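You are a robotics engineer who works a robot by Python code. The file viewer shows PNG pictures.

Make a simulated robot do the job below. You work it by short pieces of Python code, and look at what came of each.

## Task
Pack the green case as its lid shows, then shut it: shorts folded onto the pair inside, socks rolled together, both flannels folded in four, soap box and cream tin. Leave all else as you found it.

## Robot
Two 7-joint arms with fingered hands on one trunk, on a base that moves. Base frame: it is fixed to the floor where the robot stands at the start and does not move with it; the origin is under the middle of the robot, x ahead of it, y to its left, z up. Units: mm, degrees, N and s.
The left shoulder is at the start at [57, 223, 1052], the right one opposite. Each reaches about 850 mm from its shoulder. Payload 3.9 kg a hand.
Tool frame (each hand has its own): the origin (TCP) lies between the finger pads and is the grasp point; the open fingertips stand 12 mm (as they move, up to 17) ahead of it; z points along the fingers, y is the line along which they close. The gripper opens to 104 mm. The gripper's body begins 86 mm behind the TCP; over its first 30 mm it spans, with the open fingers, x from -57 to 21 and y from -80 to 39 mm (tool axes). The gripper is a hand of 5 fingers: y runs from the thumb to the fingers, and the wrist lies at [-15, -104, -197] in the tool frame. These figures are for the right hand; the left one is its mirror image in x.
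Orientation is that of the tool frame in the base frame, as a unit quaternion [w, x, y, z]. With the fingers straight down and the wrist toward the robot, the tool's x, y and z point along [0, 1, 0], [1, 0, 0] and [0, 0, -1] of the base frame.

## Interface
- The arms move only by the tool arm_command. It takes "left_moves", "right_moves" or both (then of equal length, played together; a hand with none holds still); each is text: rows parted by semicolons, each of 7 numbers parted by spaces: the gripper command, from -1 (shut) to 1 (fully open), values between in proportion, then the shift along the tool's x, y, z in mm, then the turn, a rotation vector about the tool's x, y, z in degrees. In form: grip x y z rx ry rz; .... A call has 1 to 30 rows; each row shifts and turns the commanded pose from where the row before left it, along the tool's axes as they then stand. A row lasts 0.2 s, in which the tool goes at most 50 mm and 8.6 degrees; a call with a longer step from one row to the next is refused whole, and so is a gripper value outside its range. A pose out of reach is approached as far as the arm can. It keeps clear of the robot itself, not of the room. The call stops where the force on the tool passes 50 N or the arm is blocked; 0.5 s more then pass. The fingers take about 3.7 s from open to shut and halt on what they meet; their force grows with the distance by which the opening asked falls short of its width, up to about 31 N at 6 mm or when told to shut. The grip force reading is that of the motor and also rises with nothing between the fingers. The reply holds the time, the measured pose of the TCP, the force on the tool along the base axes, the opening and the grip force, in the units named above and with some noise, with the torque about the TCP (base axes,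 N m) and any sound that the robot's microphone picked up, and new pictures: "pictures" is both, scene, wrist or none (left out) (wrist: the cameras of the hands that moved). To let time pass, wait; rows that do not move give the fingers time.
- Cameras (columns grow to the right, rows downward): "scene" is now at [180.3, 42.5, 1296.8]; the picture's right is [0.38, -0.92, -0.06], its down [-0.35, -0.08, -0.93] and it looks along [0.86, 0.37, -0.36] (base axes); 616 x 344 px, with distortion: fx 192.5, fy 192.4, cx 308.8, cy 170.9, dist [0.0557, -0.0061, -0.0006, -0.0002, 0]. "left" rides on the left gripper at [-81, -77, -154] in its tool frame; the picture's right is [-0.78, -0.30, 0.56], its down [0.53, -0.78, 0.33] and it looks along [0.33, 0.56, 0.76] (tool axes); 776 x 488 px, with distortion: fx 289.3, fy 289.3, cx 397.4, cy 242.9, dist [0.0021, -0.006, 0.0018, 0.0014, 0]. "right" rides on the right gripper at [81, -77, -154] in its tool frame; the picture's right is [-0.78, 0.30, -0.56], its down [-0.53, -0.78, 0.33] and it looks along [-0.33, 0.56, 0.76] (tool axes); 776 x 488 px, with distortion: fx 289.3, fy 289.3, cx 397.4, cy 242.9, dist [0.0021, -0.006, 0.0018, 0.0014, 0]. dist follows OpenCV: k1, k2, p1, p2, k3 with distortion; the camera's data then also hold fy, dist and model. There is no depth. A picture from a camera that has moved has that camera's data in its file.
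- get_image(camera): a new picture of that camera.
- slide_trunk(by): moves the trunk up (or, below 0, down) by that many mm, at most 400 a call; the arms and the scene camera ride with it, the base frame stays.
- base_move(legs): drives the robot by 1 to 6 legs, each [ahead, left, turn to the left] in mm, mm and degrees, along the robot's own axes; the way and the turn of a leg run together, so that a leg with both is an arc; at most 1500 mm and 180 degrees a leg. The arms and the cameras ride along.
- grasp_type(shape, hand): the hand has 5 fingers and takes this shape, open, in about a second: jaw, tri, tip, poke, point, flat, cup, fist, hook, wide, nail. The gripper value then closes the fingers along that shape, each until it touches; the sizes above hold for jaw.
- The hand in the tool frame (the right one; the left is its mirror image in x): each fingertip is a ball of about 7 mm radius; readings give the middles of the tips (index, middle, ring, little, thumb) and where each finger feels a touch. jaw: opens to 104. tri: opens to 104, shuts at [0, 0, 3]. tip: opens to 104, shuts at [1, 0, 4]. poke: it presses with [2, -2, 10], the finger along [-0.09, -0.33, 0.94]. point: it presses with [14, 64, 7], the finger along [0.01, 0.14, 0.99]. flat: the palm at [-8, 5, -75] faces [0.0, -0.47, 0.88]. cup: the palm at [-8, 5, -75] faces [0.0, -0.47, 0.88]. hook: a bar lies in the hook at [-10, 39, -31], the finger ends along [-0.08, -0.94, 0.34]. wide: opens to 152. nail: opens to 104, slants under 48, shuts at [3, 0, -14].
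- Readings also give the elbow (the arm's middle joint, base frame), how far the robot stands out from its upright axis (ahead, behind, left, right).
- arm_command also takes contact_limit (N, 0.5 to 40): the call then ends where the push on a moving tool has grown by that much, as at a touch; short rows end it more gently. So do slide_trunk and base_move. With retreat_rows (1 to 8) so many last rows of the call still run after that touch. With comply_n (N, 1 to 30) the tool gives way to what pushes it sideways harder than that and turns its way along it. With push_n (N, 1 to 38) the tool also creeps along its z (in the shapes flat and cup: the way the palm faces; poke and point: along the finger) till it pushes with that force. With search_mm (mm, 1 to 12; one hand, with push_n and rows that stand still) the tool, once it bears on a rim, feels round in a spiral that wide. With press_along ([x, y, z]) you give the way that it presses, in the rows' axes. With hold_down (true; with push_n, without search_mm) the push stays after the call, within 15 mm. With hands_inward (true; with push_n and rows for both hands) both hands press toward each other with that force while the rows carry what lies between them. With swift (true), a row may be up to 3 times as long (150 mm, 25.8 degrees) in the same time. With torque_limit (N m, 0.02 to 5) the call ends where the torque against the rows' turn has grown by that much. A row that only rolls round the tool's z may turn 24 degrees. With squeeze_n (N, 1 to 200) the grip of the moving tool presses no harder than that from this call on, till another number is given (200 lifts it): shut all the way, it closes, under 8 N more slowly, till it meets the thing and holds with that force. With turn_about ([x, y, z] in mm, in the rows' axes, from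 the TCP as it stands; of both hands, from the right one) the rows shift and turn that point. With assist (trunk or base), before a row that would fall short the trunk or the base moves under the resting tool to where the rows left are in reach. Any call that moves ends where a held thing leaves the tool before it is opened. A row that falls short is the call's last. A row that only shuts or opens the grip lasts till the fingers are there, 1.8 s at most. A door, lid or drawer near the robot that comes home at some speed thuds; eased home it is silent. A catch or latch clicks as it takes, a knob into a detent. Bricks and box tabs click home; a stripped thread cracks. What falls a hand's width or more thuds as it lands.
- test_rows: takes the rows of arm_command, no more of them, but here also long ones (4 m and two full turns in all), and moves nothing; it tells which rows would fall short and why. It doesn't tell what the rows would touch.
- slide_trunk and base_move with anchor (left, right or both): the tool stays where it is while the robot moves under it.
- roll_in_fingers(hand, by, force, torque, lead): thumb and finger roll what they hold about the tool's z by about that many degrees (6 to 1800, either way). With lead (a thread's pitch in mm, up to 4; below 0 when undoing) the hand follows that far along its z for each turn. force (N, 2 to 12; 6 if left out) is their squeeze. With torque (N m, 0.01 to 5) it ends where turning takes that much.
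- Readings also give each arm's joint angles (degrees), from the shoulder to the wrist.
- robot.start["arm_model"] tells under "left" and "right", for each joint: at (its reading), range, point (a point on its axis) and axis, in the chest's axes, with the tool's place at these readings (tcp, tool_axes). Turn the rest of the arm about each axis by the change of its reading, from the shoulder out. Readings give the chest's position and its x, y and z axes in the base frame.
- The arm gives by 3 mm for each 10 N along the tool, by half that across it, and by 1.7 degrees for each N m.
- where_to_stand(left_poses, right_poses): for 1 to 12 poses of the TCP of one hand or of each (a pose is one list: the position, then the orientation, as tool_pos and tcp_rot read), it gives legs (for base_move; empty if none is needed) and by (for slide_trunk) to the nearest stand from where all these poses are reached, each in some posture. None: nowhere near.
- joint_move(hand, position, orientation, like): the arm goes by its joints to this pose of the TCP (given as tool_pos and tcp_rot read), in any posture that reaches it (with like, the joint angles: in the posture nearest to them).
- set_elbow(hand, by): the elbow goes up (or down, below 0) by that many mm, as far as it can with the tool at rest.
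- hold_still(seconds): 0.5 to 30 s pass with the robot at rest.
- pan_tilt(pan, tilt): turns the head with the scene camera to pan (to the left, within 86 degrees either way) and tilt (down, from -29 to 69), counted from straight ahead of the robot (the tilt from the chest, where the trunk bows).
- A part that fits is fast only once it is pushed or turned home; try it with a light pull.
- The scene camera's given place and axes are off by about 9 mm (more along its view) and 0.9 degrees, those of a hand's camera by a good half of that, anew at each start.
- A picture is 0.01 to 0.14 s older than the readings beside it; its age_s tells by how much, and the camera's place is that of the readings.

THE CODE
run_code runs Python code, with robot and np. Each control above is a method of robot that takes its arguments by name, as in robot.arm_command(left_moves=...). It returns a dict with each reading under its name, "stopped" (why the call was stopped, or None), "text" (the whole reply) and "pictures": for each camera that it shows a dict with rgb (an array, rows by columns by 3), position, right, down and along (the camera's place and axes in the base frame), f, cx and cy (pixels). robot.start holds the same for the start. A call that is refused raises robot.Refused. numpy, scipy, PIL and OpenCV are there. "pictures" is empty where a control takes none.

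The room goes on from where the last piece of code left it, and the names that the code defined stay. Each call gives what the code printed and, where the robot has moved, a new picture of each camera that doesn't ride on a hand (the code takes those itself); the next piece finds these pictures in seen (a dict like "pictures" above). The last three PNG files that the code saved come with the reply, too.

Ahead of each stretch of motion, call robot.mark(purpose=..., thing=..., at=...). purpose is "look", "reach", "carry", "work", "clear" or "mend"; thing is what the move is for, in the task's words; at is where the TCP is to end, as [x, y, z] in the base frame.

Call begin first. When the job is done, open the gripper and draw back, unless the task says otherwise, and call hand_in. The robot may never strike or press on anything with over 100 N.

Request:
begin()

```text
The code runs in /workdir/runs/start0.
clock: 0.0
left_tool_pos: [429.5, 267.4, 1249.2]
left_tcp_rot: [0.001, 0.707, 0.707, -0.001]
left_contact_force: [0.0, 0.0, 0.0]
left_wrist_torque: [0.0, 0.0, 0.0]
left_opening: 103.7
left_gripper_force: 0.1
left_shape: jaw
left_fingertips: [[-6.3, 58.6, 2.6], [10.7, 58.6, 3.8], [27.9, 59.4, -0.1], [42.8, 56.5, -19.4], [-0.4, -59.0, 2.0]]
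left_joint angles: [158.5, 49.0, -94.5, 88.2, 104.2, -102.4, 40.4]
left_elbow: [177.0, 457.0, 1249.0]
right_tool_pos: [295.6, -61.5, 1267.9]
right_tcp_rot: [-0.001, 0.707, 0.707, -0.001]
right_contact_force: [0.0, 0.0, 0.0]
right_wrist_torque: [0.0, 0.0, 0.0]
right_opening: 103.7
right_gripper_force: 0.0
right_shape: jaw
right_fingertips: [[6.3, 58.2, 3.2], [-10.6, 59.3, 3.8], [-28.0, 59.1, 0.1], [-42.3, 57.8, -19.2], [-0.2, -58.6, 1.9]]
right_joint angles: [161.8, 25.3, -76.8, 94.3, -63.6, 110.8, -103.3]
right_elbow: [194.0, -346.0, 1324.0]
trunk travel left (down, up): [-176.0, 215.0]
robot x, y, heading: [1.2, 2.7, -0.0]
stands out: [500.0, 420.0, 530.0, 410.0]
chest position: [18.4, 1.0, 1058.2]
chest axes: [[0.9863, -0.0001, -0.1652], [-0.0001, 1.0, -0.0009], [0.1652, 0.0009, 0.9863]]
head pan, tilt: [22.4, 12.2]
at 0 s; pictures: scene
```

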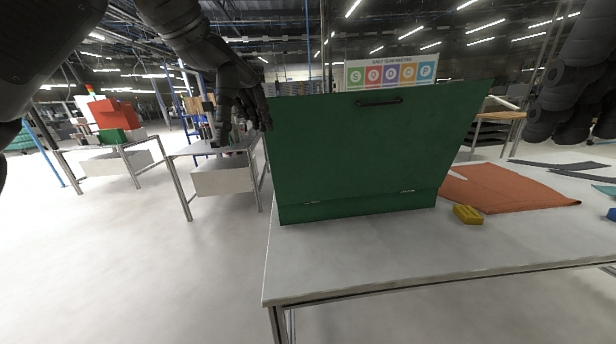

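```python
from PIL import Image
import cv2, json
print(robot.start.keys())
print(robot.start['text'] if 'text' in robot.start else '')
print(robot.start['arm_model'])
def save(p,name,scale=1):
    im=Image.fromarray(p['rgb'] if isinstance(p,dict) else p)
    if scale!=1: im=im.resize((int(im.width*scale),int(im.height*scale)),Image.LANCZOS)
    im.save(name)
for c in ['scene','left','right']:
    r=robot.get_image(camera=c)
    print(r.keys())
    p=r['pictures'][c]
    print({k:v for k,v in p.items() if k!='rgb'})
    save(p,c+'.png',2 if c=='scene' else 1.5)
```

```text
dict_keys(['stopped', 'text', 'clock', 'left_tool_pos', 'left_tcp_rot', 'left_contact_force', 'left_wrist_torque', 'left_opening', 'left_gripper_force', 'left_shape', 'left_fingertips', 'left_joint angles', 'left_elbow', 'right_tool_pos', 'right_tcp_rot', 'right_contact_force', 'right_wrist_torque', 'right_opening', 'right_gripper_force', 'right_shape', 'right_fingertips', 'right_joint angles', 'right_elbow', 'trunk travel left (down, up)', 'robot x, y, heading', 'stands out', 'chest position', 'chest axes', 'head pan, tilt', 'pictures', 'arm_model'])
clock: 0.0
left_tool_pos: [429.5, 267.4, 1249.2]
left_tcp_rot: [0.001, 0.707, 0.707, -0.001]
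left_contact_force: [0.0, 0.0, 0.0]
left_wrist_torque: [0.0, 0.0, 0.0]
left_opening: 103.7
left_gripper_force: 0.1
left_shape: jaw
left_fingertips: [[-6.3, 58.6, 2.6], [10.7, 58.6, 3.8], [27.9, 59.4, -0.1], [42.8, 56.5, -19.4], [-0.4, -59.0, 2.0]]
left_joint angles: [158.5, 49.0, -94.5, 88.2, 104.2, -102.4, 40.4]
left_elbow: [177.0, 457.0, 1249.0]
right_tool_pos: [295.6, -61.5, 1267.9]
right_tcp_rot: [-0.001, 0.707, 0.707, -0.001]
right_contact_force: [0.0, 0.0, 0.0]
right_wrist_torque: [0.0, 0.0, 0.0]
right_opening: 103.7
right_gripper_force: 0.0
right_shape: jaw
right_fingertips: [[6.3, 58.2, 3.2], [-10.6, 59.3, 3.8], [-28.0, 59.1, 0.1], [-42.3, 57.8, -19.2], [-0.2, -58.6, 1.9]]
right_joint angles: [161.8, 25.3, -76.8, 94.3, -63.6, 110.8, -103.3]
right_elbow: [194.0, -346.0, 1324.0]
trunk travel left (down, up): [-176.0, 215.0]
robot x, y, heading: [1.2, 2.7, -0.0]
stands out: [500.0, 420.0, 530.0, 410.0]
chest position: [18.4, 1.0, 1058.2]
chest axes: [[0.9863, -0.0001, -0.1652], [-0.0001, 1.0, -0.0009], [0.1652, 0.0009, 0.9863]]
head pan, tilt: [22.4, 12.2]
{'left': {'at': [158.46, 48.96, -94.49, 88.22, 104.25, -102.38, 40.39], 'range': [[-66.0, 170.0], [-23.0, 147.0], [-147.0, 147.0], [2.0, 144.0], [-164.0, 164.0], [-115.0, 115.0], [-172.0, 172.0]], 'point': [[39.2, 152.6, 0.7], [39.2, 222.1, 0.7], [62.8, 296.2, 60.8], [125.0, 455.9, 214.5], [164.0, 410.3, 293.0], [237.2, 280.5, 434.7], [277.1, 280.4, 396.8]], 'axis': [[0.0001, -1.0, -0.0009], [-0.9304, -0.0005, 0.3665], [-0.2405, -0.7538, -0.6115], [0.9059, 0.0519, -0.4203], [-0.3559, 0.6313, -0.6891], [-0.4454, -0.7628, -0.4688], [-0.7261, 0.0015, 0.6876]], 'slides': [False, False, False, False, False, False, False], 'tcp': [373.0, 265.1, 257.5], 'tool_axes': [[-0.0002, 1.0, -0.0023], [0.9861, 0.0005, 0.1661], [0.1661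, -0.0023, -0.9861]]}, 'right': {'at': [161.83, 25.34, -76.79, 94.28, -63.61, 110.75, -103.35], 'range': [[-66.0, 170.0], [-23.0, 147.0], [-147.0, 147.0], [2.0, 144.0], [-164.0, 164.0], [-115.0, 115.0], [-172.0, 172.0]], 'point': [[39.3, -154.5, 0.4], [39.3, -224.0, 0.3], [66.9, -266.1, 84.7], [129.7, -346.9, 290.9], [124.7, -266.1, 347.7], [102.4, -79.2, 430.5], [142.3, -79.1, 392.6]], 'axis': [[0.0001, -1.0, -0.0009], [0.9504, 0.0004, -0.3112], [0.2813, -0.4287, 0.8585], [-0.9556, -0.2069, 0.2098], [-0.1084, 0.909, 0.4025], [-0.6702, 0.2322, -0.7049], [0.725, 0.0016, -0.6887]], 'slides': [False, False, False, False, False, False, False], 'tcp': [237.8, -63.8, 253.1], 'tool_axes': [[-0.0002, 1.0, 0.0022], [0.9864, -0.0002, 0.1645], [0.1645, 0.0022, -0.9864]]}}
dict_keys(['stopped', 'text', 'taken', 'pictures'])
{'position': array([ 180.3,   42.5, 1296.8]), 'right': array([ 0.3751, -0.9249, -0.062 ]), 'down': array([-0.3539, -0.0811, -0.9318]), 'along': array([ 0.8568,  0.3714, -0.3577]), 'f': 192.5, 'cx': 308.8, 'cy': 170.9, 'fy': 192.4, 'dist': array([ 0.0557, -0.0061, -0.0006, -0.0002,  0.    ]), 'model': 'radial', 'age_s': 0.019}
dict_keys(['stopped', 'text', 'taken', 'pictures'])
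{'position': array([ 352.6,  186.3, 1403.2]), 'right': array([-0.2948, -0.7786, -0.554 ]), 'down': array([-0.7777,  0.5324, -0.3343]), 'along': array([ 0.5552,  0.3323, -0.7624]), 'f': 289.3, 'cx': 397.4, 'cy': 242.9, 'fy': 289.3, 'dist': array([ 0.0021, -0.006 ,  0.0018,  0.0014,  0.    ]), 'model': 'radial', 'age_s': 0.04}
dict_keys(['stopped', 'text', 'taken', 'pictures'])
{'position': array([ 219. ,   19.5, 1421.9]), 'right': array([ 0.2978, -0.7762,  0.5557]), 'down': array([-0.7768, -0.5354, -0.3317]), 'along': array([ 0.5549, -0.3329, -0.7623]), 'f': 289.3, 'cx': 397.4, 'cy': 242.9, 'fy': 289.3, 'dist': array([ 0.0021, -0.006 ,  0.0018,  0.0014,  0.    ]), 'model': 'radial', 'age_s': 0.039}
at 0 s; pictures: scene.png, left.png, right.png
```

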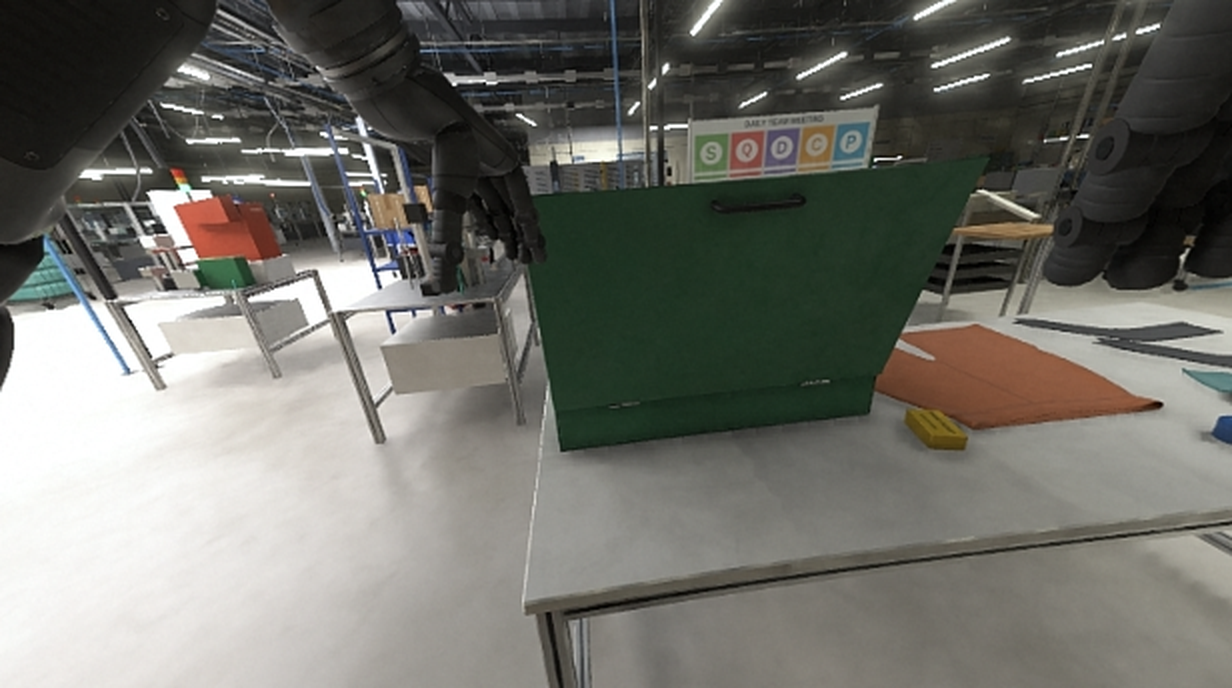

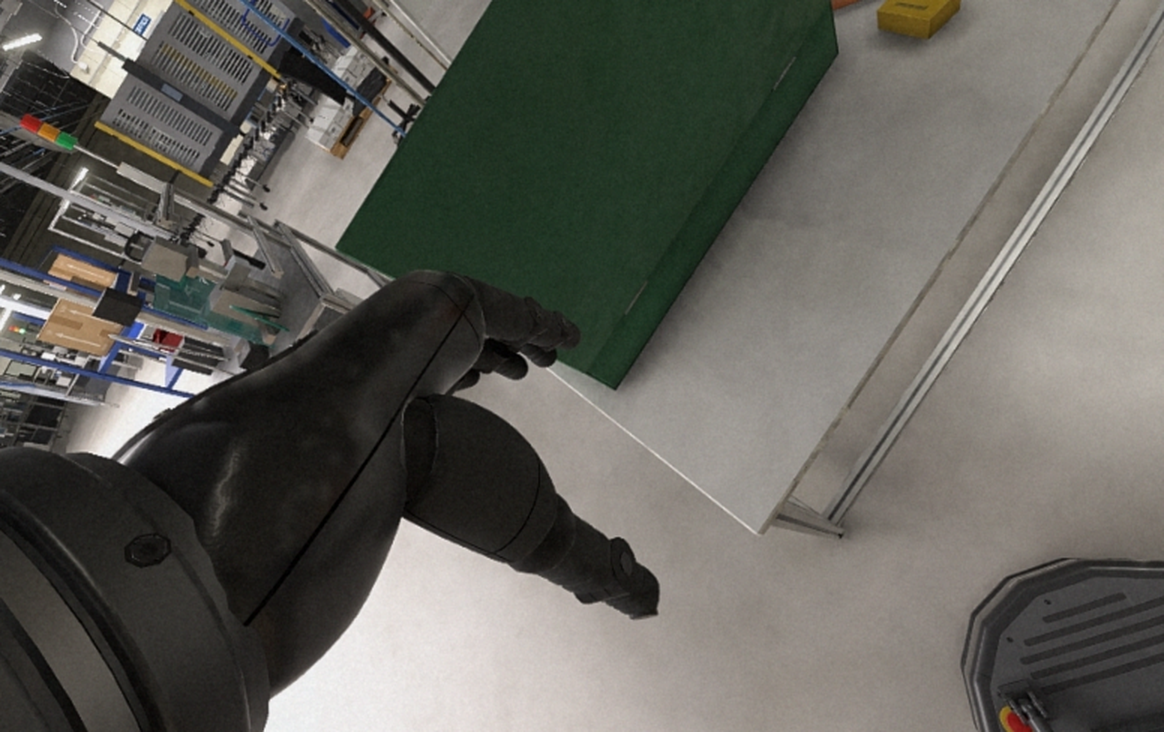

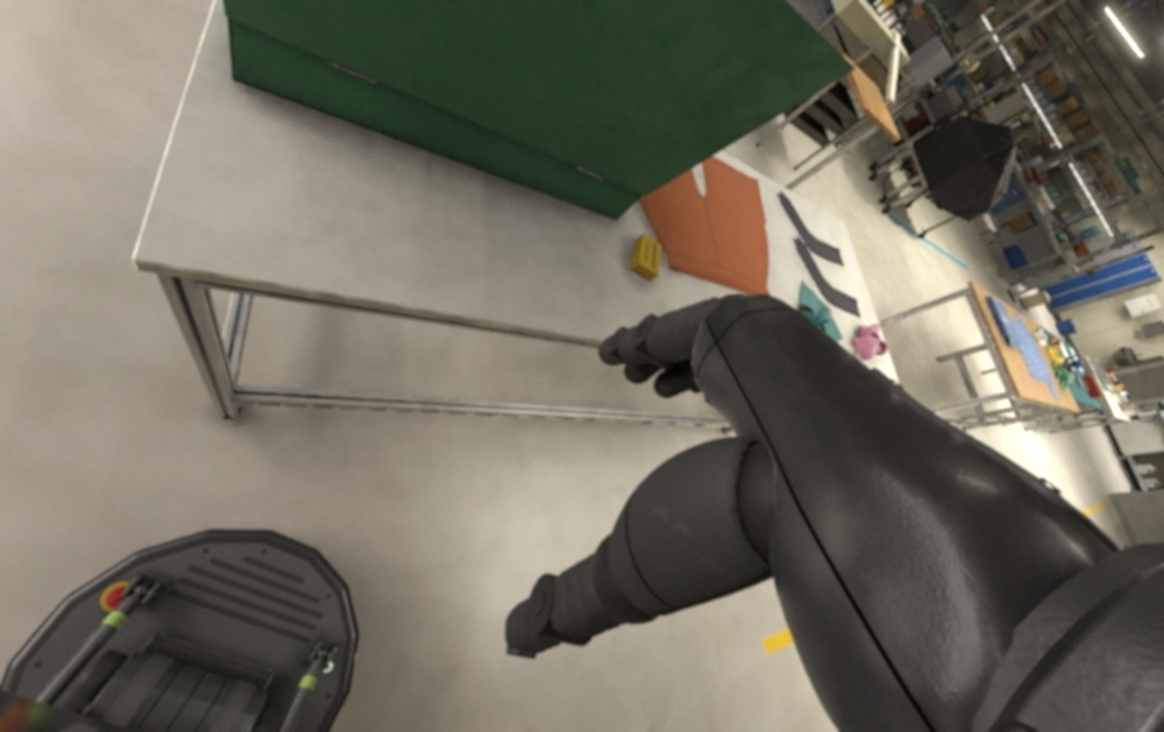

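```python
robot.mark(purpose="look", thing="table with the green case", at=[295.6,-61.5,1267.9])
r=robot.pan_tilt(pan=-35,tilt=22)
P1=r['pictures']['scene']; P0=robot.start['pictures']['scene']
print({k:v for k,v in P1.items() if k!='rgb'})
save(P1,'s1.png',2.5)
```

```text
{'position': array([ 165.5,  -60.8, 1280.4]), 'right': array([-0.5655, -0.8192,  0.0954]), 'down': array([-0.4551,  0.2135, -0.8644]), 'along': array([ 0.6878, -0.5323, -0.4936]), 'f': 192.5, 'cx': 308.8, 'cy': 170.9, 'fy': 192.4, 'dist': array([ 0.0557, -0.0061, -0.0006, -0.0002,  0.    ]), 'model': 'radial', 'age_s': 0.049}
at 2 s; pictures: scene, s1.png
```

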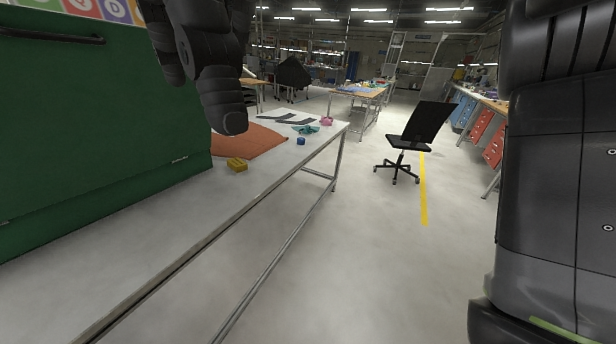

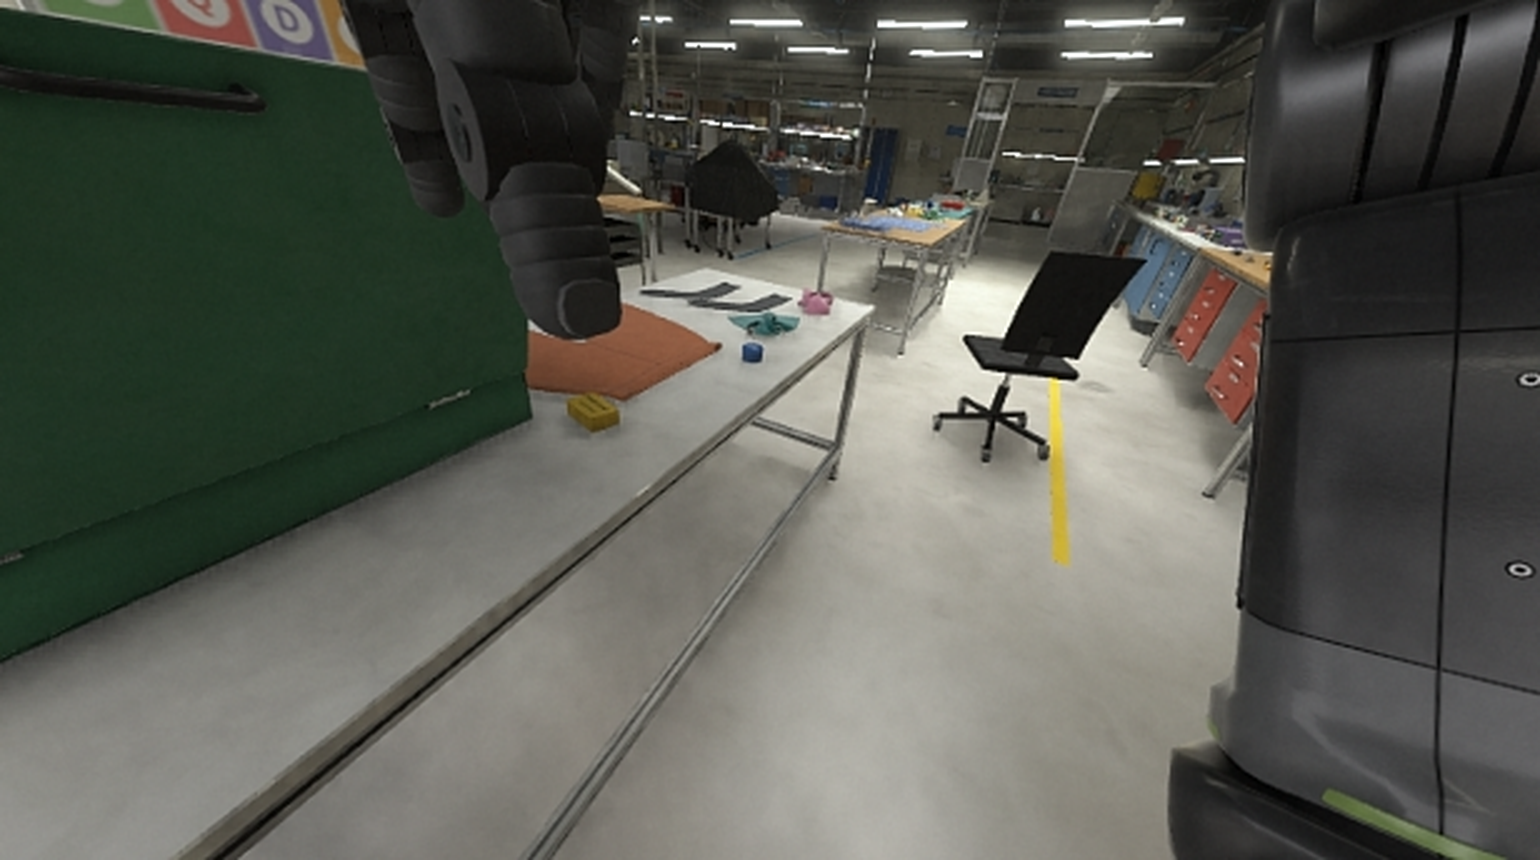

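```python
np.set_printoptions(precision=1,suppress=True,linewidth=160)
from scipy.spatial.transform import Rotation as Rot
def Kmat(p): return np.array([[p['f'],0,p['cx']],[0,p.get('fy',p['f']),p['cy']],[0,0,1.]])
def Rc(p): return np.array([p['right'],p['down'],p['along']]).T
def ray(p,u,v):
    x=cv2.undistortPointsIter(np.array([[[u,v]]],float),Kmat(p),np.array(p['dist'],float),None,None,(3,50,1e-9))[0,0]
    d=Rc(p)@np.array([x[0],x[1],1.]); return d/np.linalg.norm(d)
def hit(p,u,v,z):
    d=ray(p,u,v); o=np.array(p['position']); return o+d*(z-o[2])/d[2]
def proj(p,X):
    X=np.atleast_2d(np.array(X,float)); c=(X-np.array(p['position']))@Rc(p)
    x=c[:,0]/c[:,2]; y=c[:,1]/c[:,2]; k1,k2,p1,p2,k3=p['dist']; r2=x*x+y*y
    f=1+k1*r2+k2*r2*r2+k3*r2**3
    xd=x*f+2*p1*x*y+p2*(r2+2*x*x); yd=y*f+p1*(r2+2*y*y)+2*p2*x*y
    out=np.stack([p['f']*xd+p['cx'],p.get('fy',p['f'])*yd+p['cy']],1)
    out[(c[:,2]<=1)|(r2>6)]=-1e4
    return out
def tri(*obs):
    A=np.zeros((3,3));b=np.zeros(3);L=[]
    for p,u,v in obs:
        d=ray(p,u,v);o=np.array(p['position']);M=np.eye(3)-np.outer(d,d);A+=M;b+=M@o;L.append((M,o))
    X=np.linalg.solve(A,b); return X,np.array([np.linalg.norm(M@(X-o)) for M,o in L])
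PL0=robot.get_image(camera='left')['pictures']['left'];PR0=robot.get_image(camera='right')['pictures']['right']
print('table corner',tri((P0,262,304),(PL0,760/1.5,534/1.5),(PR0,133/1.5,260/1.5)))
print('case corner L',tri((P0,280.5,225),(PL0,615/1.5,390/1.5),(PR0,233/1.5,80/1.5)))
print('case corner R',tri((P0,435.5,207),(PL0,838/1.5,55/1.5),(PR0,616/1.5,219/1.5),(P1,531/2.5,418/2.5)))
print('lid top R',tri((P0,494.5,78),(PR0,852/1.5,67/1.5)))
print('lid top L',tri((P0,268,98),(PL0,336/1.5,248/1.5)))
for z in [820,850]:
  print(z,hit(P1,873/2.5,306/2.5,z),hit(P1,707/2.5,269/2.5,z), hit(P1,752/2.5,358/2.5,z))
print('chair',hit(P1,990/2.5,445/2.5,0), 'leg', hit(P1,833/2.5,480/2.5,0))
print('other table leg', hit(P0,380/2,443/2,0), hit(P0,521/2,424/2,0), hit(P0,278/2,377/2,0),hit(P0,162/2,388/2,0))
print('table leg', hit(PR0,231/1.5,415/1.5,0))
```

```text
table corner (array([425.1, 309. , 830.3]), array([13.1,  5. , 11.2]))
case corner L (array([696.9, 409.3, 841.6]), array([9.5, 5.6, 7.5]))
case corner R (array([1030.8, -164.3,  815.6]), array([14.6,  8. ,  5.3, 13.1]))
lid top R (array([ 941.4, -212.3, 1304.4]), array([8.9, 8.9]))
lid top L (array([ 641.2,  365.4, 1300.9]), array([18., 18.]))
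820 [ 1389.7 -1415.5   820. ] [ 2039.4 -1071.9   820. ] [1123.4 -713.2  820. ]
850 [ 1310.  -1327.2   850. ] [ 1917.3 -1006.    850. ] [1061.  -670.7  850. ]
chair [ 1273.9 -2426.9     0. ] leg [ 1424.  -1422.1     0. ]
other table leg [1429.1 2145.9    0. ] [1832.  1446.6    0. ] [1875.6 3891.7    0. ] [1488.3 4622.2    0. ]
table leg [456.9 310.4   0. ]
at 2 s; pictures: none, as the robot has not moved
```

```python
from PIL import ImageDraw
ang=np.radians(28.9); T0=np.array([425,309.]); N=np.array([np.cos(ang),np.sin(ang)]); U=np.array([np.sin(ang),-np.cos(ang)])
def ortho(p,z,org,ex,ey,xr,yr,res,grid=100,name=None):
    # picture right = ex, picture up = ey
    xs=np.arange(xr[0],xr[1],res); ys=np.arange(yr[1],yr[0],-res)
    XX,YY=np.meshgrid(xs,ys)
    W=np.array(org)[None,:2]+XX.reshape(-1,1)*np.array(ex)[None]+YY.reshape(-1,1)*np.array(ey)[None]
    W=np.c_[W,np.full(len(W),z)]
    uv=proj(p,W).astype(np.float32).reshape(len(ys),len(xs),2)
    im=cv2.remap(np.ascontiguousarray(p['rgb']),uv[...,0],uv[...,1],cv2.INTER_CUBIC)
    I=Image.fromarray(im)
    if grid:
        d=ImageDraw.Draw(I,'RGBA')
        for x in np.arange(np.ceil(xr[0]/grid)*grid,xr[1],grid):
            c=(x-xr[0])/res; d.line([(c,0),(c,I.height)],fill=(0,255,255,70)); d.text((c+2,2),str(int(x)),fill=(255,0,0,255))
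        for y in np.arange(np.ceil(yr[0]/grid)*grid,yr[1],grid):
            c=(yr[1]-y)/res; d.line([(0,c),(I.width,c)],fill=(0,255,255,70)); d.text((2,c+2),str(int(y)),fill=(255,0,0,255))
    if name: I.save(name)
    return I
a=ortho(P0,0,T0,U,N,(-2500,3500),(-1500,3500),8,500)
b=ortho(P1,0,T0,U,N,(-2500,3500),(-1500,3500),8,500)
c=ortho(PL0,0,T0,U,N,(-2500,3500),(-1500,3500),8,500)
d=ortho(PR0,0,T0,U,N,(-2500,3500),(-1500,3500),8,500)
def tile(ims,cols,name):
    w=max(i.width for i in ims);h=max(i.height for i in ims);rows=(len(ims)+cols-1)//cols
    I=Image.new('RGB',(w*cols,h*rows))
    for k,i in enumerate(ims): I.paste(i,((k%cols)*w,(k//cols)*h))
    I.save(name)
tile([a,b,c,d],2,'floor.png')
tile([ortho(p,830,T0,U,N,(-100,2200),(-100,950),2.2,100) for p in (P0,P1,PR0)],1,'top.png')
```

```text
at 2 s; pictures: floor.png, top.png
```

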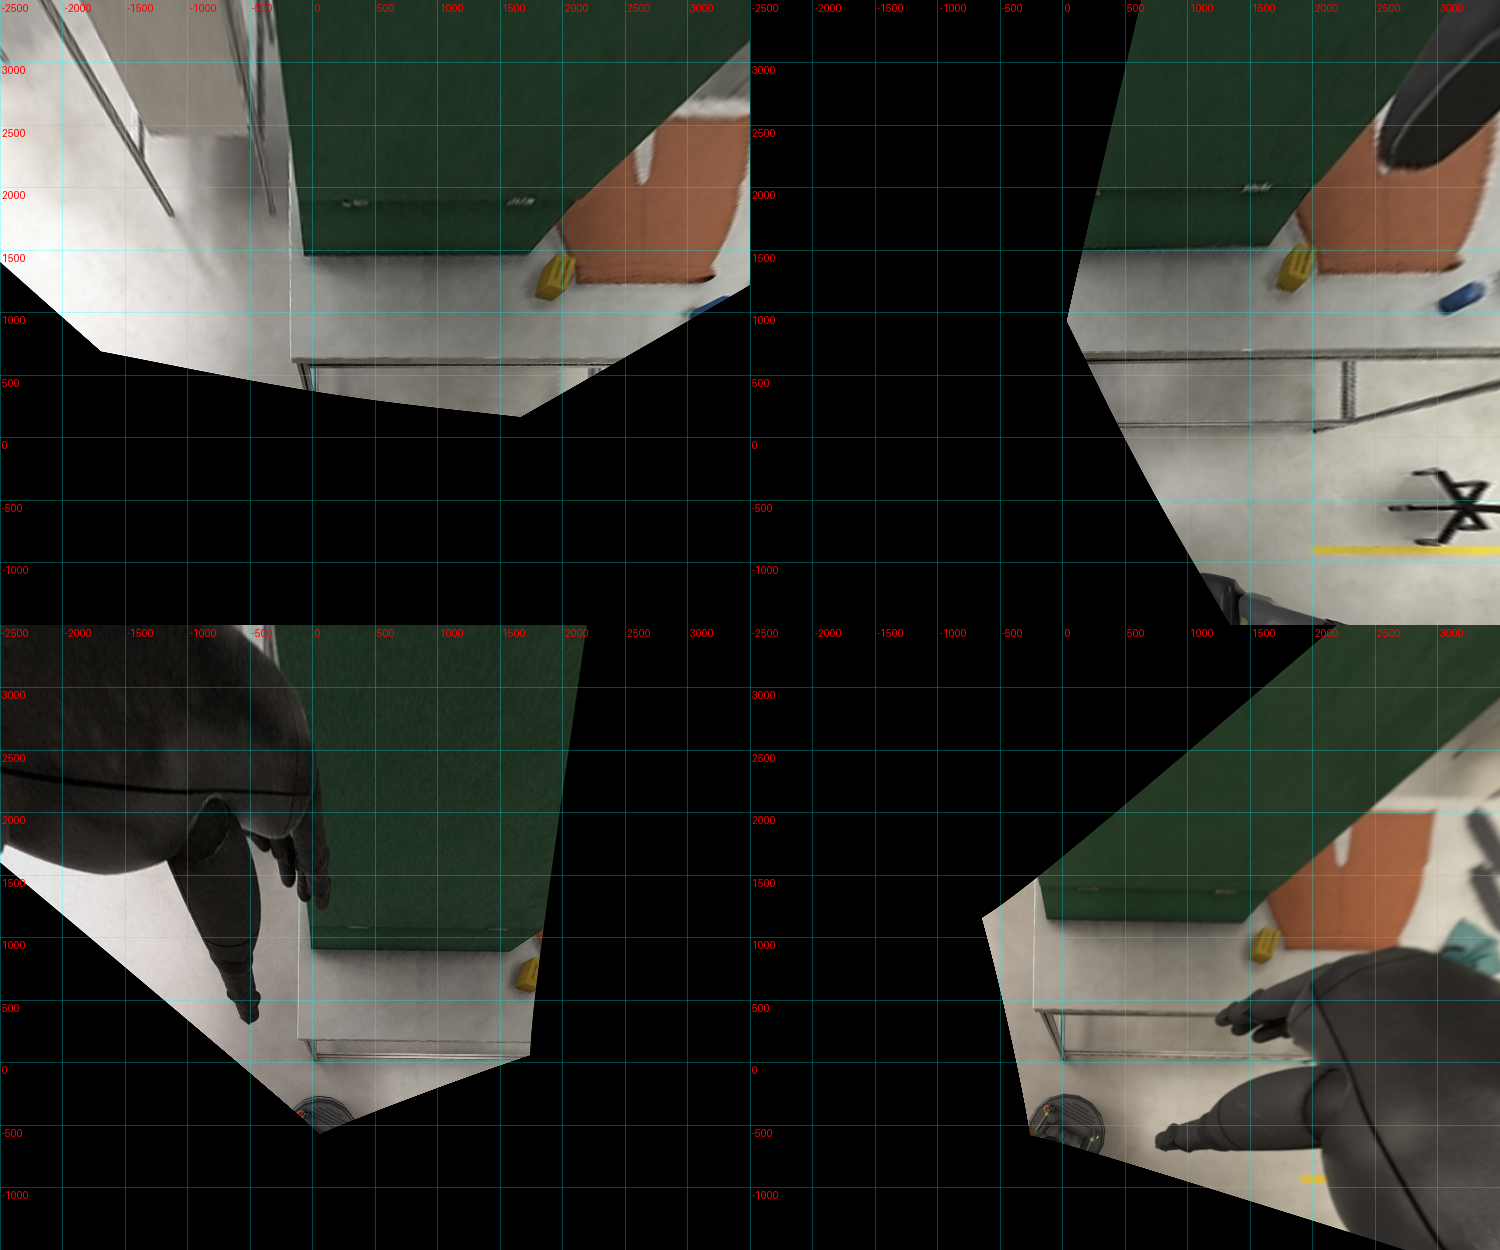

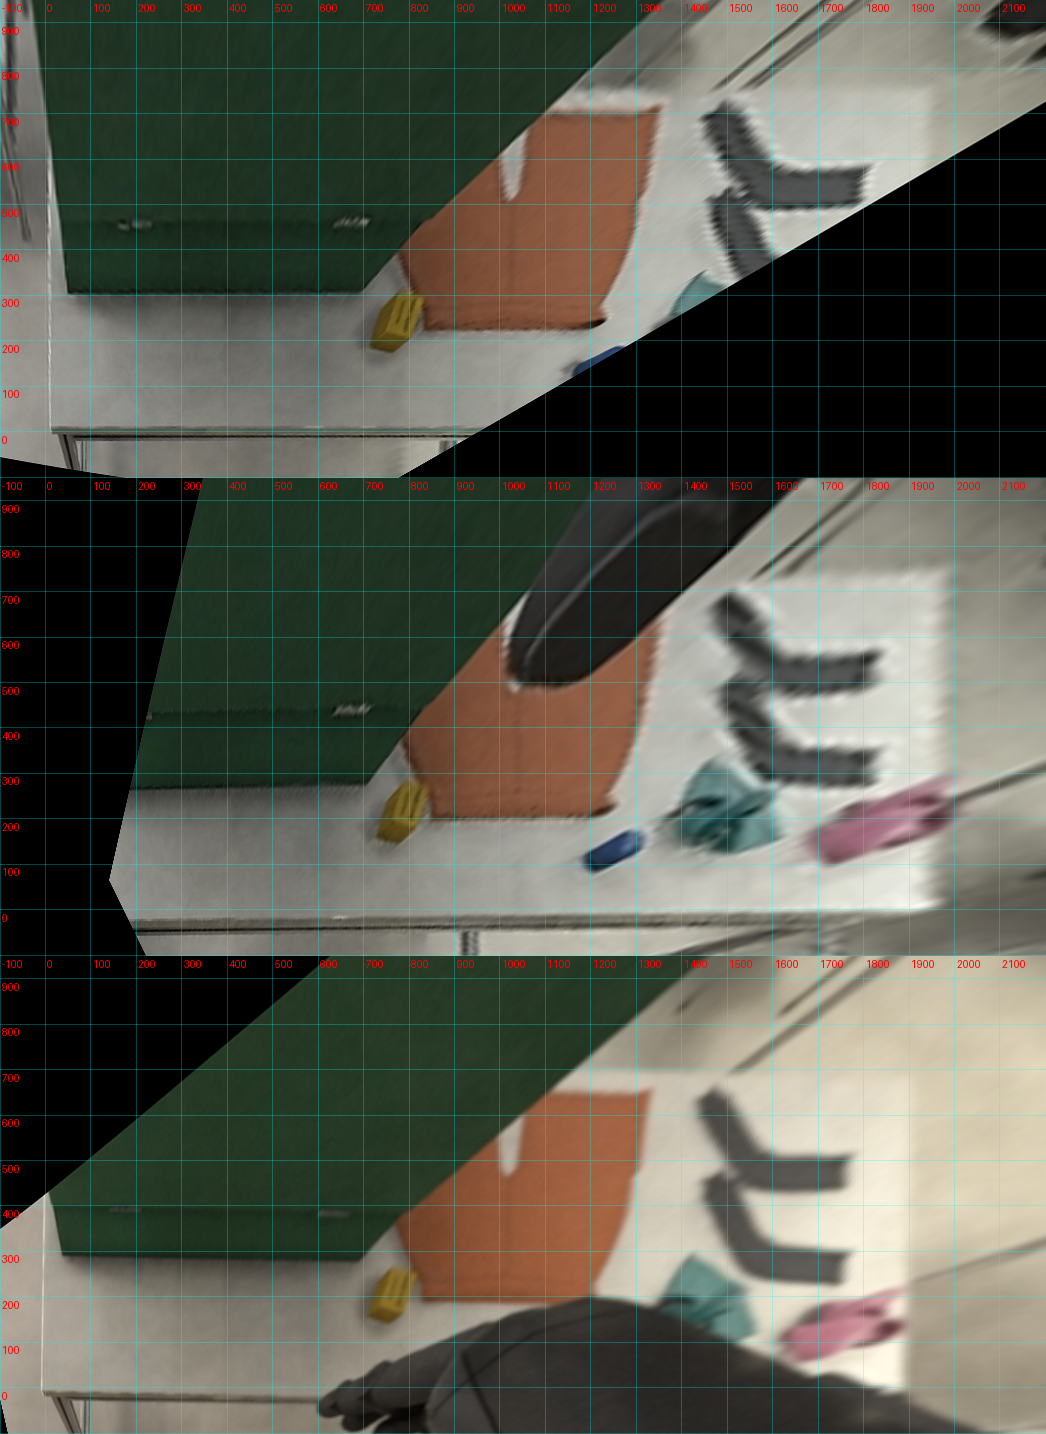

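```python
robot.mark(purpose="look", thing="way round the table", at=[295.6,-61.5,1267.9])
r=robot.pan_tilt(pan=70,tilt=40)
P2=r['pictures']['scene']
ortho(P2,0,T0,U,N,(-2500,1500),(-1500,2500),5,500,'floor.png')
```

```text
at 4 s; pictures: scene, floor.png
```

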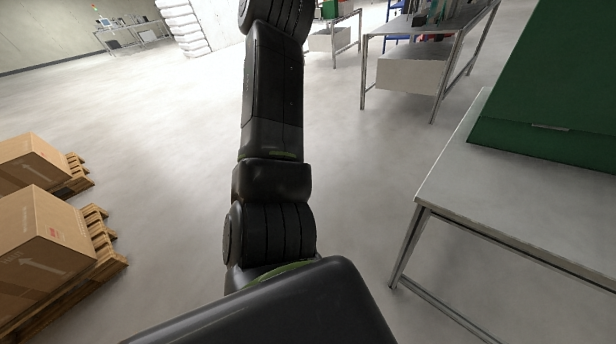

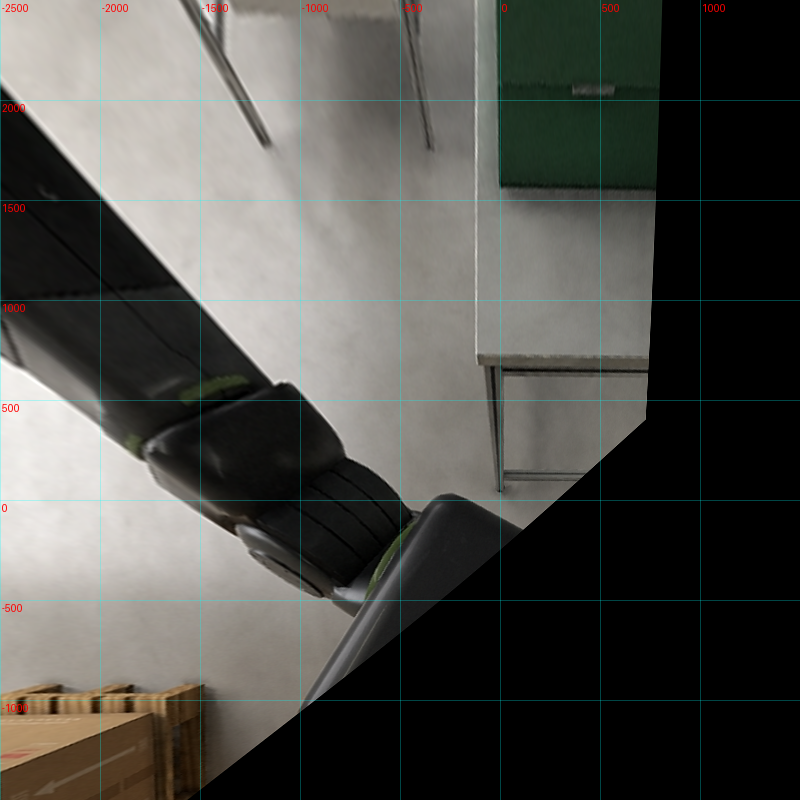

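```python
def tb(u,n): return T0+u*U+n*N
def bt(X): d=np.array(X)[...,:2]-T0; return np.stack([d@U,d@N],-1)
def leg(a,b):
    th=np.radians(a[2]); d=np.array(b[:2])-np.array(a[:2])
    l=np.array([np.cos(th)*d[0]+np.sin(th)*d[1],-np.sin(th)*d[0]+np.cos(th)*d[1]])
    w=np.radians((b[2]-a[2]+180)%360-180)
    if abs(w)>1e-4:
        V=np.array([[np.sin(w),-(1-np.cos(w))],[1-np.cos(w),np.sin(w)]])/w
        l=np.linalg.solve(V,l)
    return [round(float(l[0]),1),round(float(l[1]),1),round(float(np.degrees(w)),2)]
S=r
def show(r,keys=('robot x, y, heading','left_tool_pos','right_tool_pos','left_contact_force','right_contact_force','left_opening','right_opening')):
    print('stopped:',r['stopped']); print(' | '.join(f"{k}: {r[k]}" for k in keys if k in r))
w0=list(r['robot x, y, heading']); w1=[*tb(-570,-280),28.9]; w2=[*tb(-570,700),28.9]
L=[leg(w0,w1),leg(w1,w2)]; print(L,w1,w2)
robot.mark(purpose="reach", thing="front of the green case", at=[*(np.array(w2[:2])+296*N+61*U).round(),1268])
robot.pan_tilt(pan=-45,tilt=28)
r=robot.base_move(legs=L); print(r['text'])
P3=r['pictures']['scene']; save(P3,'s.png',2.5)
ortho(P3,0,T0,U,N,(-1500,3500),(-500,3500),5,500,'floor.png')
```

```text
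[[74.2, 680.1, 28.9], [980.0, -0.0, 0.0]] [np.float64(-95.6010260153563), np.float64(672.6957130786095), 28.9] [np.float64(762.3542104446612), np.float64(1146.3124486685117), 28.9]
clock: 15.3
left_tool_pos: [1004.8, 1583.2, 1250.0]
left_tcp_rot: [0.003, 0.508, 0.861, -0.001]
left_contact_force: [0.1, -0.1, 0.4]
left_wrist_torque: [0.0, 0.03, 0.01]
left_opening: 103.7
left_gripper_force: 0.0
left_shape: jaw
left_fingertips: [[-6.3, 58.6, 2.6], [10.7, 58.6, 3.8], [27.9, 59.4, -0.1], [42.8, 56.5, -19.4], [-0.4, -59.0, 2.0]]
left_joint angles: [158.5, 49.0, -94.5, 88.2, 104.3, -102.4, 40.4]
left_elbow: [693.0, 1628.0, 1249.0]
right_tool_pos: [1046.1, 1230.5, 1268.7]
right_tcp_rot: [0.0, 0.508, 0.861, 0.0]
right_contact_force: [-0.2, 0.1, 0.2]
right_wrist_torque: [-0.02, 0.0, -0.02]
right_opening: 103.7
right_gripper_force: 0.0
right_shape: jaw
right_fingertips: [[6.3, 58.2, 3.2], [-10.6, 59.3, 3.8], [-28.0, 59.1, 0.1], [-42.3, 57.8, -19.2], [-0.2, -58.6, 1.9]]
right_joint angles: [161.9, 25.3, -76.8, 94.2, -63.6, 110.8, -103.4]
right_elbow: [1096.0, 934.0, 1324.0]
trunk travel left (down, up): [-176.0, 215.0]
robot x, y, heading: [759.4, 1144.1, 29.1]
stands out: [500.0, 420.0, 530.0, 410.0]
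chest position: [773.5, 1151.8, 1058.4]
chest axes: [[0.8641, 0.4759, -0.164], [-0.4826, 0.8759, -0.0008], [0.1432, 0.0799, 0.9865]]
head pan, tilt: [-45.0, 27.9]
at 15 s; pictures: scene, s.png, floor.png
```

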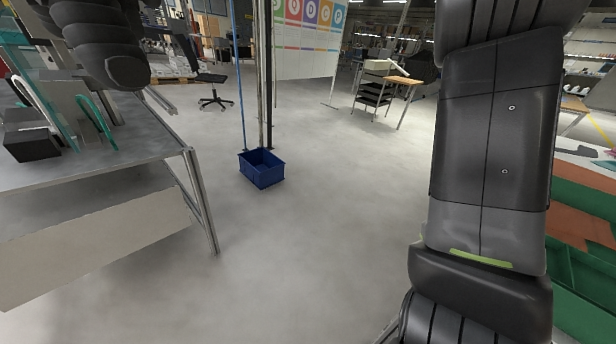

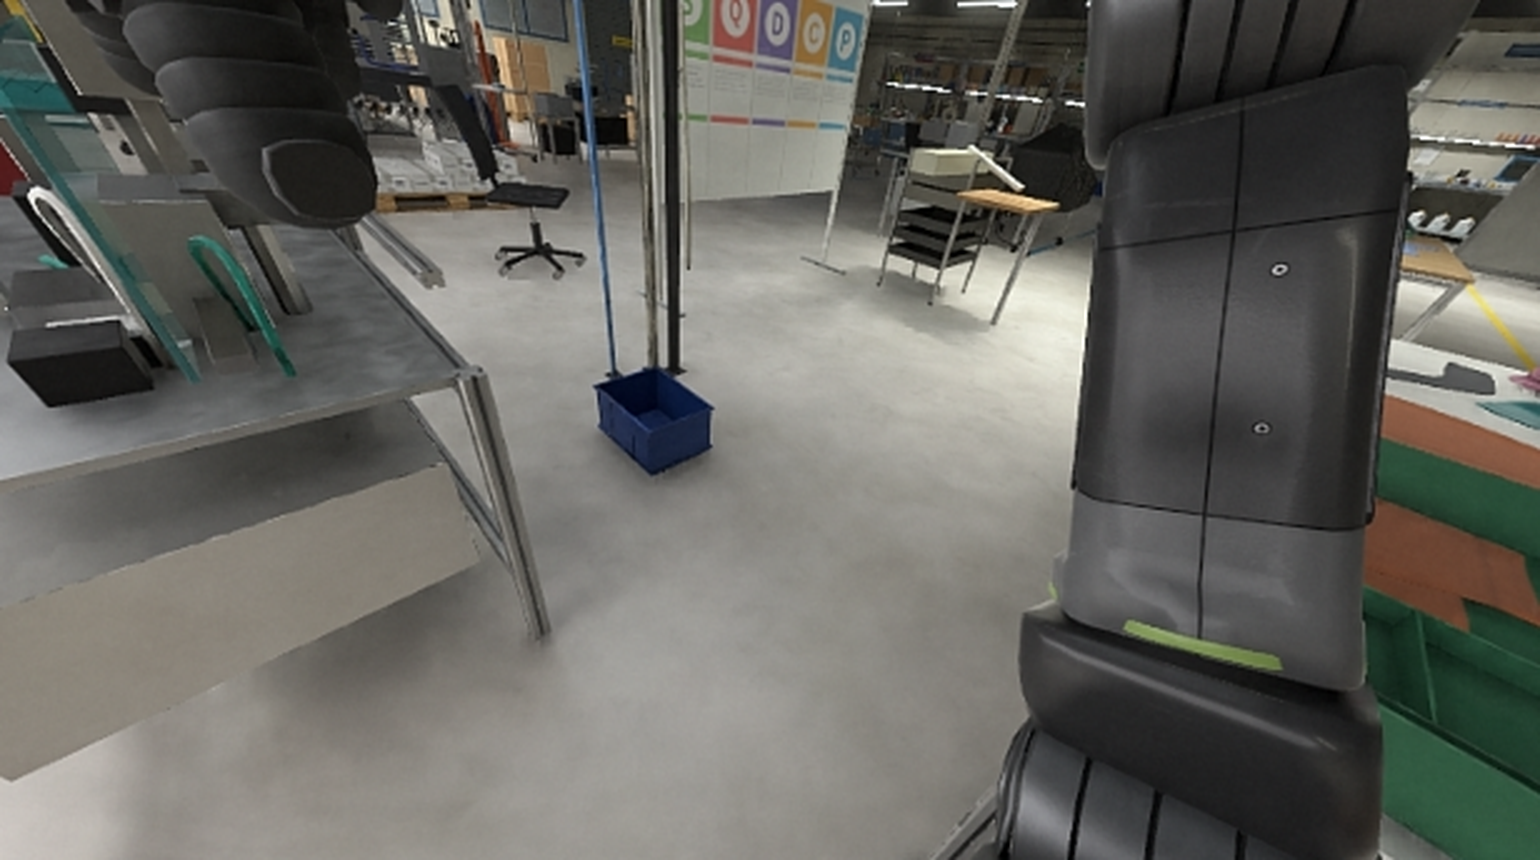

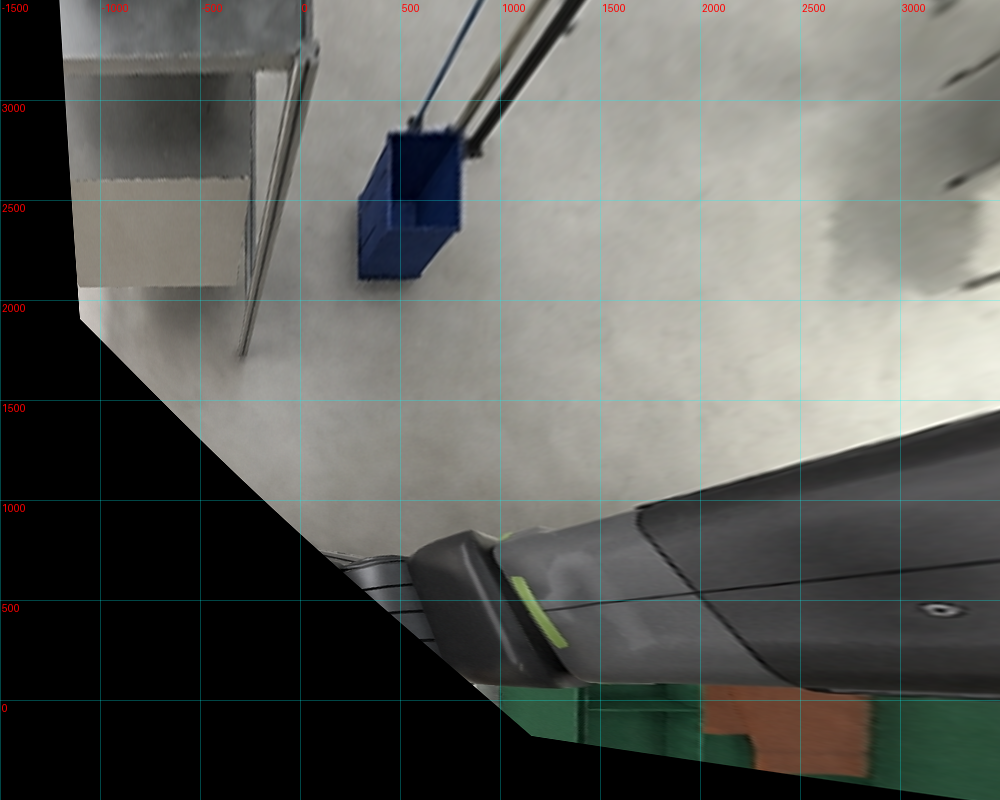

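```python
w0=list(r['robot x, y, heading']); w1=[*tb(-150,1210),28.9-78]; w2=[*tb(450,1230),28.9-180]
w15=[*tb(130,1260),28.9-100]
L=[leg(w0,w1),leg(w1,w15),leg(w15,w2)]; print(L)
# check the swept outline against the table corner and the bench leg
def sweep(w0,L):
    p=np.array(w0,float);out=[]
    for l in L:
        for k in range(20):
            th=np.radians(p[2]+l[2]/40); p=p+np.array([(np.cos(th)*l[0]-np.sin(th)*l[1])/20,(np.sin(th)*l[0]+np.cos(th)*l[1])/20,l[2]/20]); out.append(p.copy())
    return np.array(out)
sw=sweep(w0,L); c=bt(sw[:,:2])
dt=np.hypot(np.maximum(0,-c[:,0]),np.maximum(0,c[:,1]-745)); db=np.hypot(np.maximum(0,c[:,0]+280),np.maximum(0,1710-c[:,1]))
print(dt.min(),db.min()); print(np.c_[c,sw[:,2],dt,db][::4])
```

```text
[[717.6, -4.2, -78.2], [282.6, 45.4, -22.0], [248.4, 245.3, -80.0]]
485.1123184237754 514.5940451485968
[[-568.2  732.2   25.2  568.2  977.8]
 [-538.8  872.2    9.6  553.6  837.8]
 [-472.7  999.2   -6.1  536.7  710.8]
 [-374.8 1103.6  -21.7  518.7  606.4]
 [-252.4 1177.8  -37.4  501.   533. ]
 [-136.5 1215.2  -50.2  489.6  515.2]
 [ -82.1 1232.7  -54.6  494.5  516.7]
 [ -26.4 1246.   -59.   501.7  528.8]
 [  30.1 1254.9  -63.4  509.9  550.7]
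 [  87.2 1259.6  -67.8  514.6  581.1]
 [ 144.8 1269.6  -75.1  524.6  611.9]
 [ 209.1 1296.4  -91.1  551.4  640.5]
 [ 278.2 1304.4 -107.1  559.4  690. ]
 [ 346.9 1293.1 -123.1  548.1  752.9]
 [ 409.8 1263.3 -139.1  518.3  821.8]]
at 15 s; pictures: none, as the robot has not moved
```

```python
robot.mark(purpose="reach", thing="front of the green case", at=[*(np.array(w2[:2])-296*N-61*U).round(),1268])
r=robot.base_move(legs=L); show(r)
r=robot.pan_tilt(pan=8,tilt=28)
P4=r['pictures']['scene']; save(P4,'s.png',2.5)
PL4=robot.get_image(camera='left')['pictures']['left'];PR4=robot.get_image(camera='right')['pictures']['right']
save(PL4,'l.png',1.6);save(PR4,'r.png',1.6)
```

```text
stopped: None
robot x, y, heading: [1713.2, 508.1, -150.6] | left_tool_pos: [1471.0, 67.5, 1249.7] | right_tool_pos: [1427.5, 419.9, 1268.4] | left_contact_force: [0.3, 0.2, 0.3] | right_contact_force: [0.4, -0.1, 0.2] | left_opening: 103.7 | right_opening: 103.7
at 26 s; pictures: scene, s.png, l.png, r.png
```

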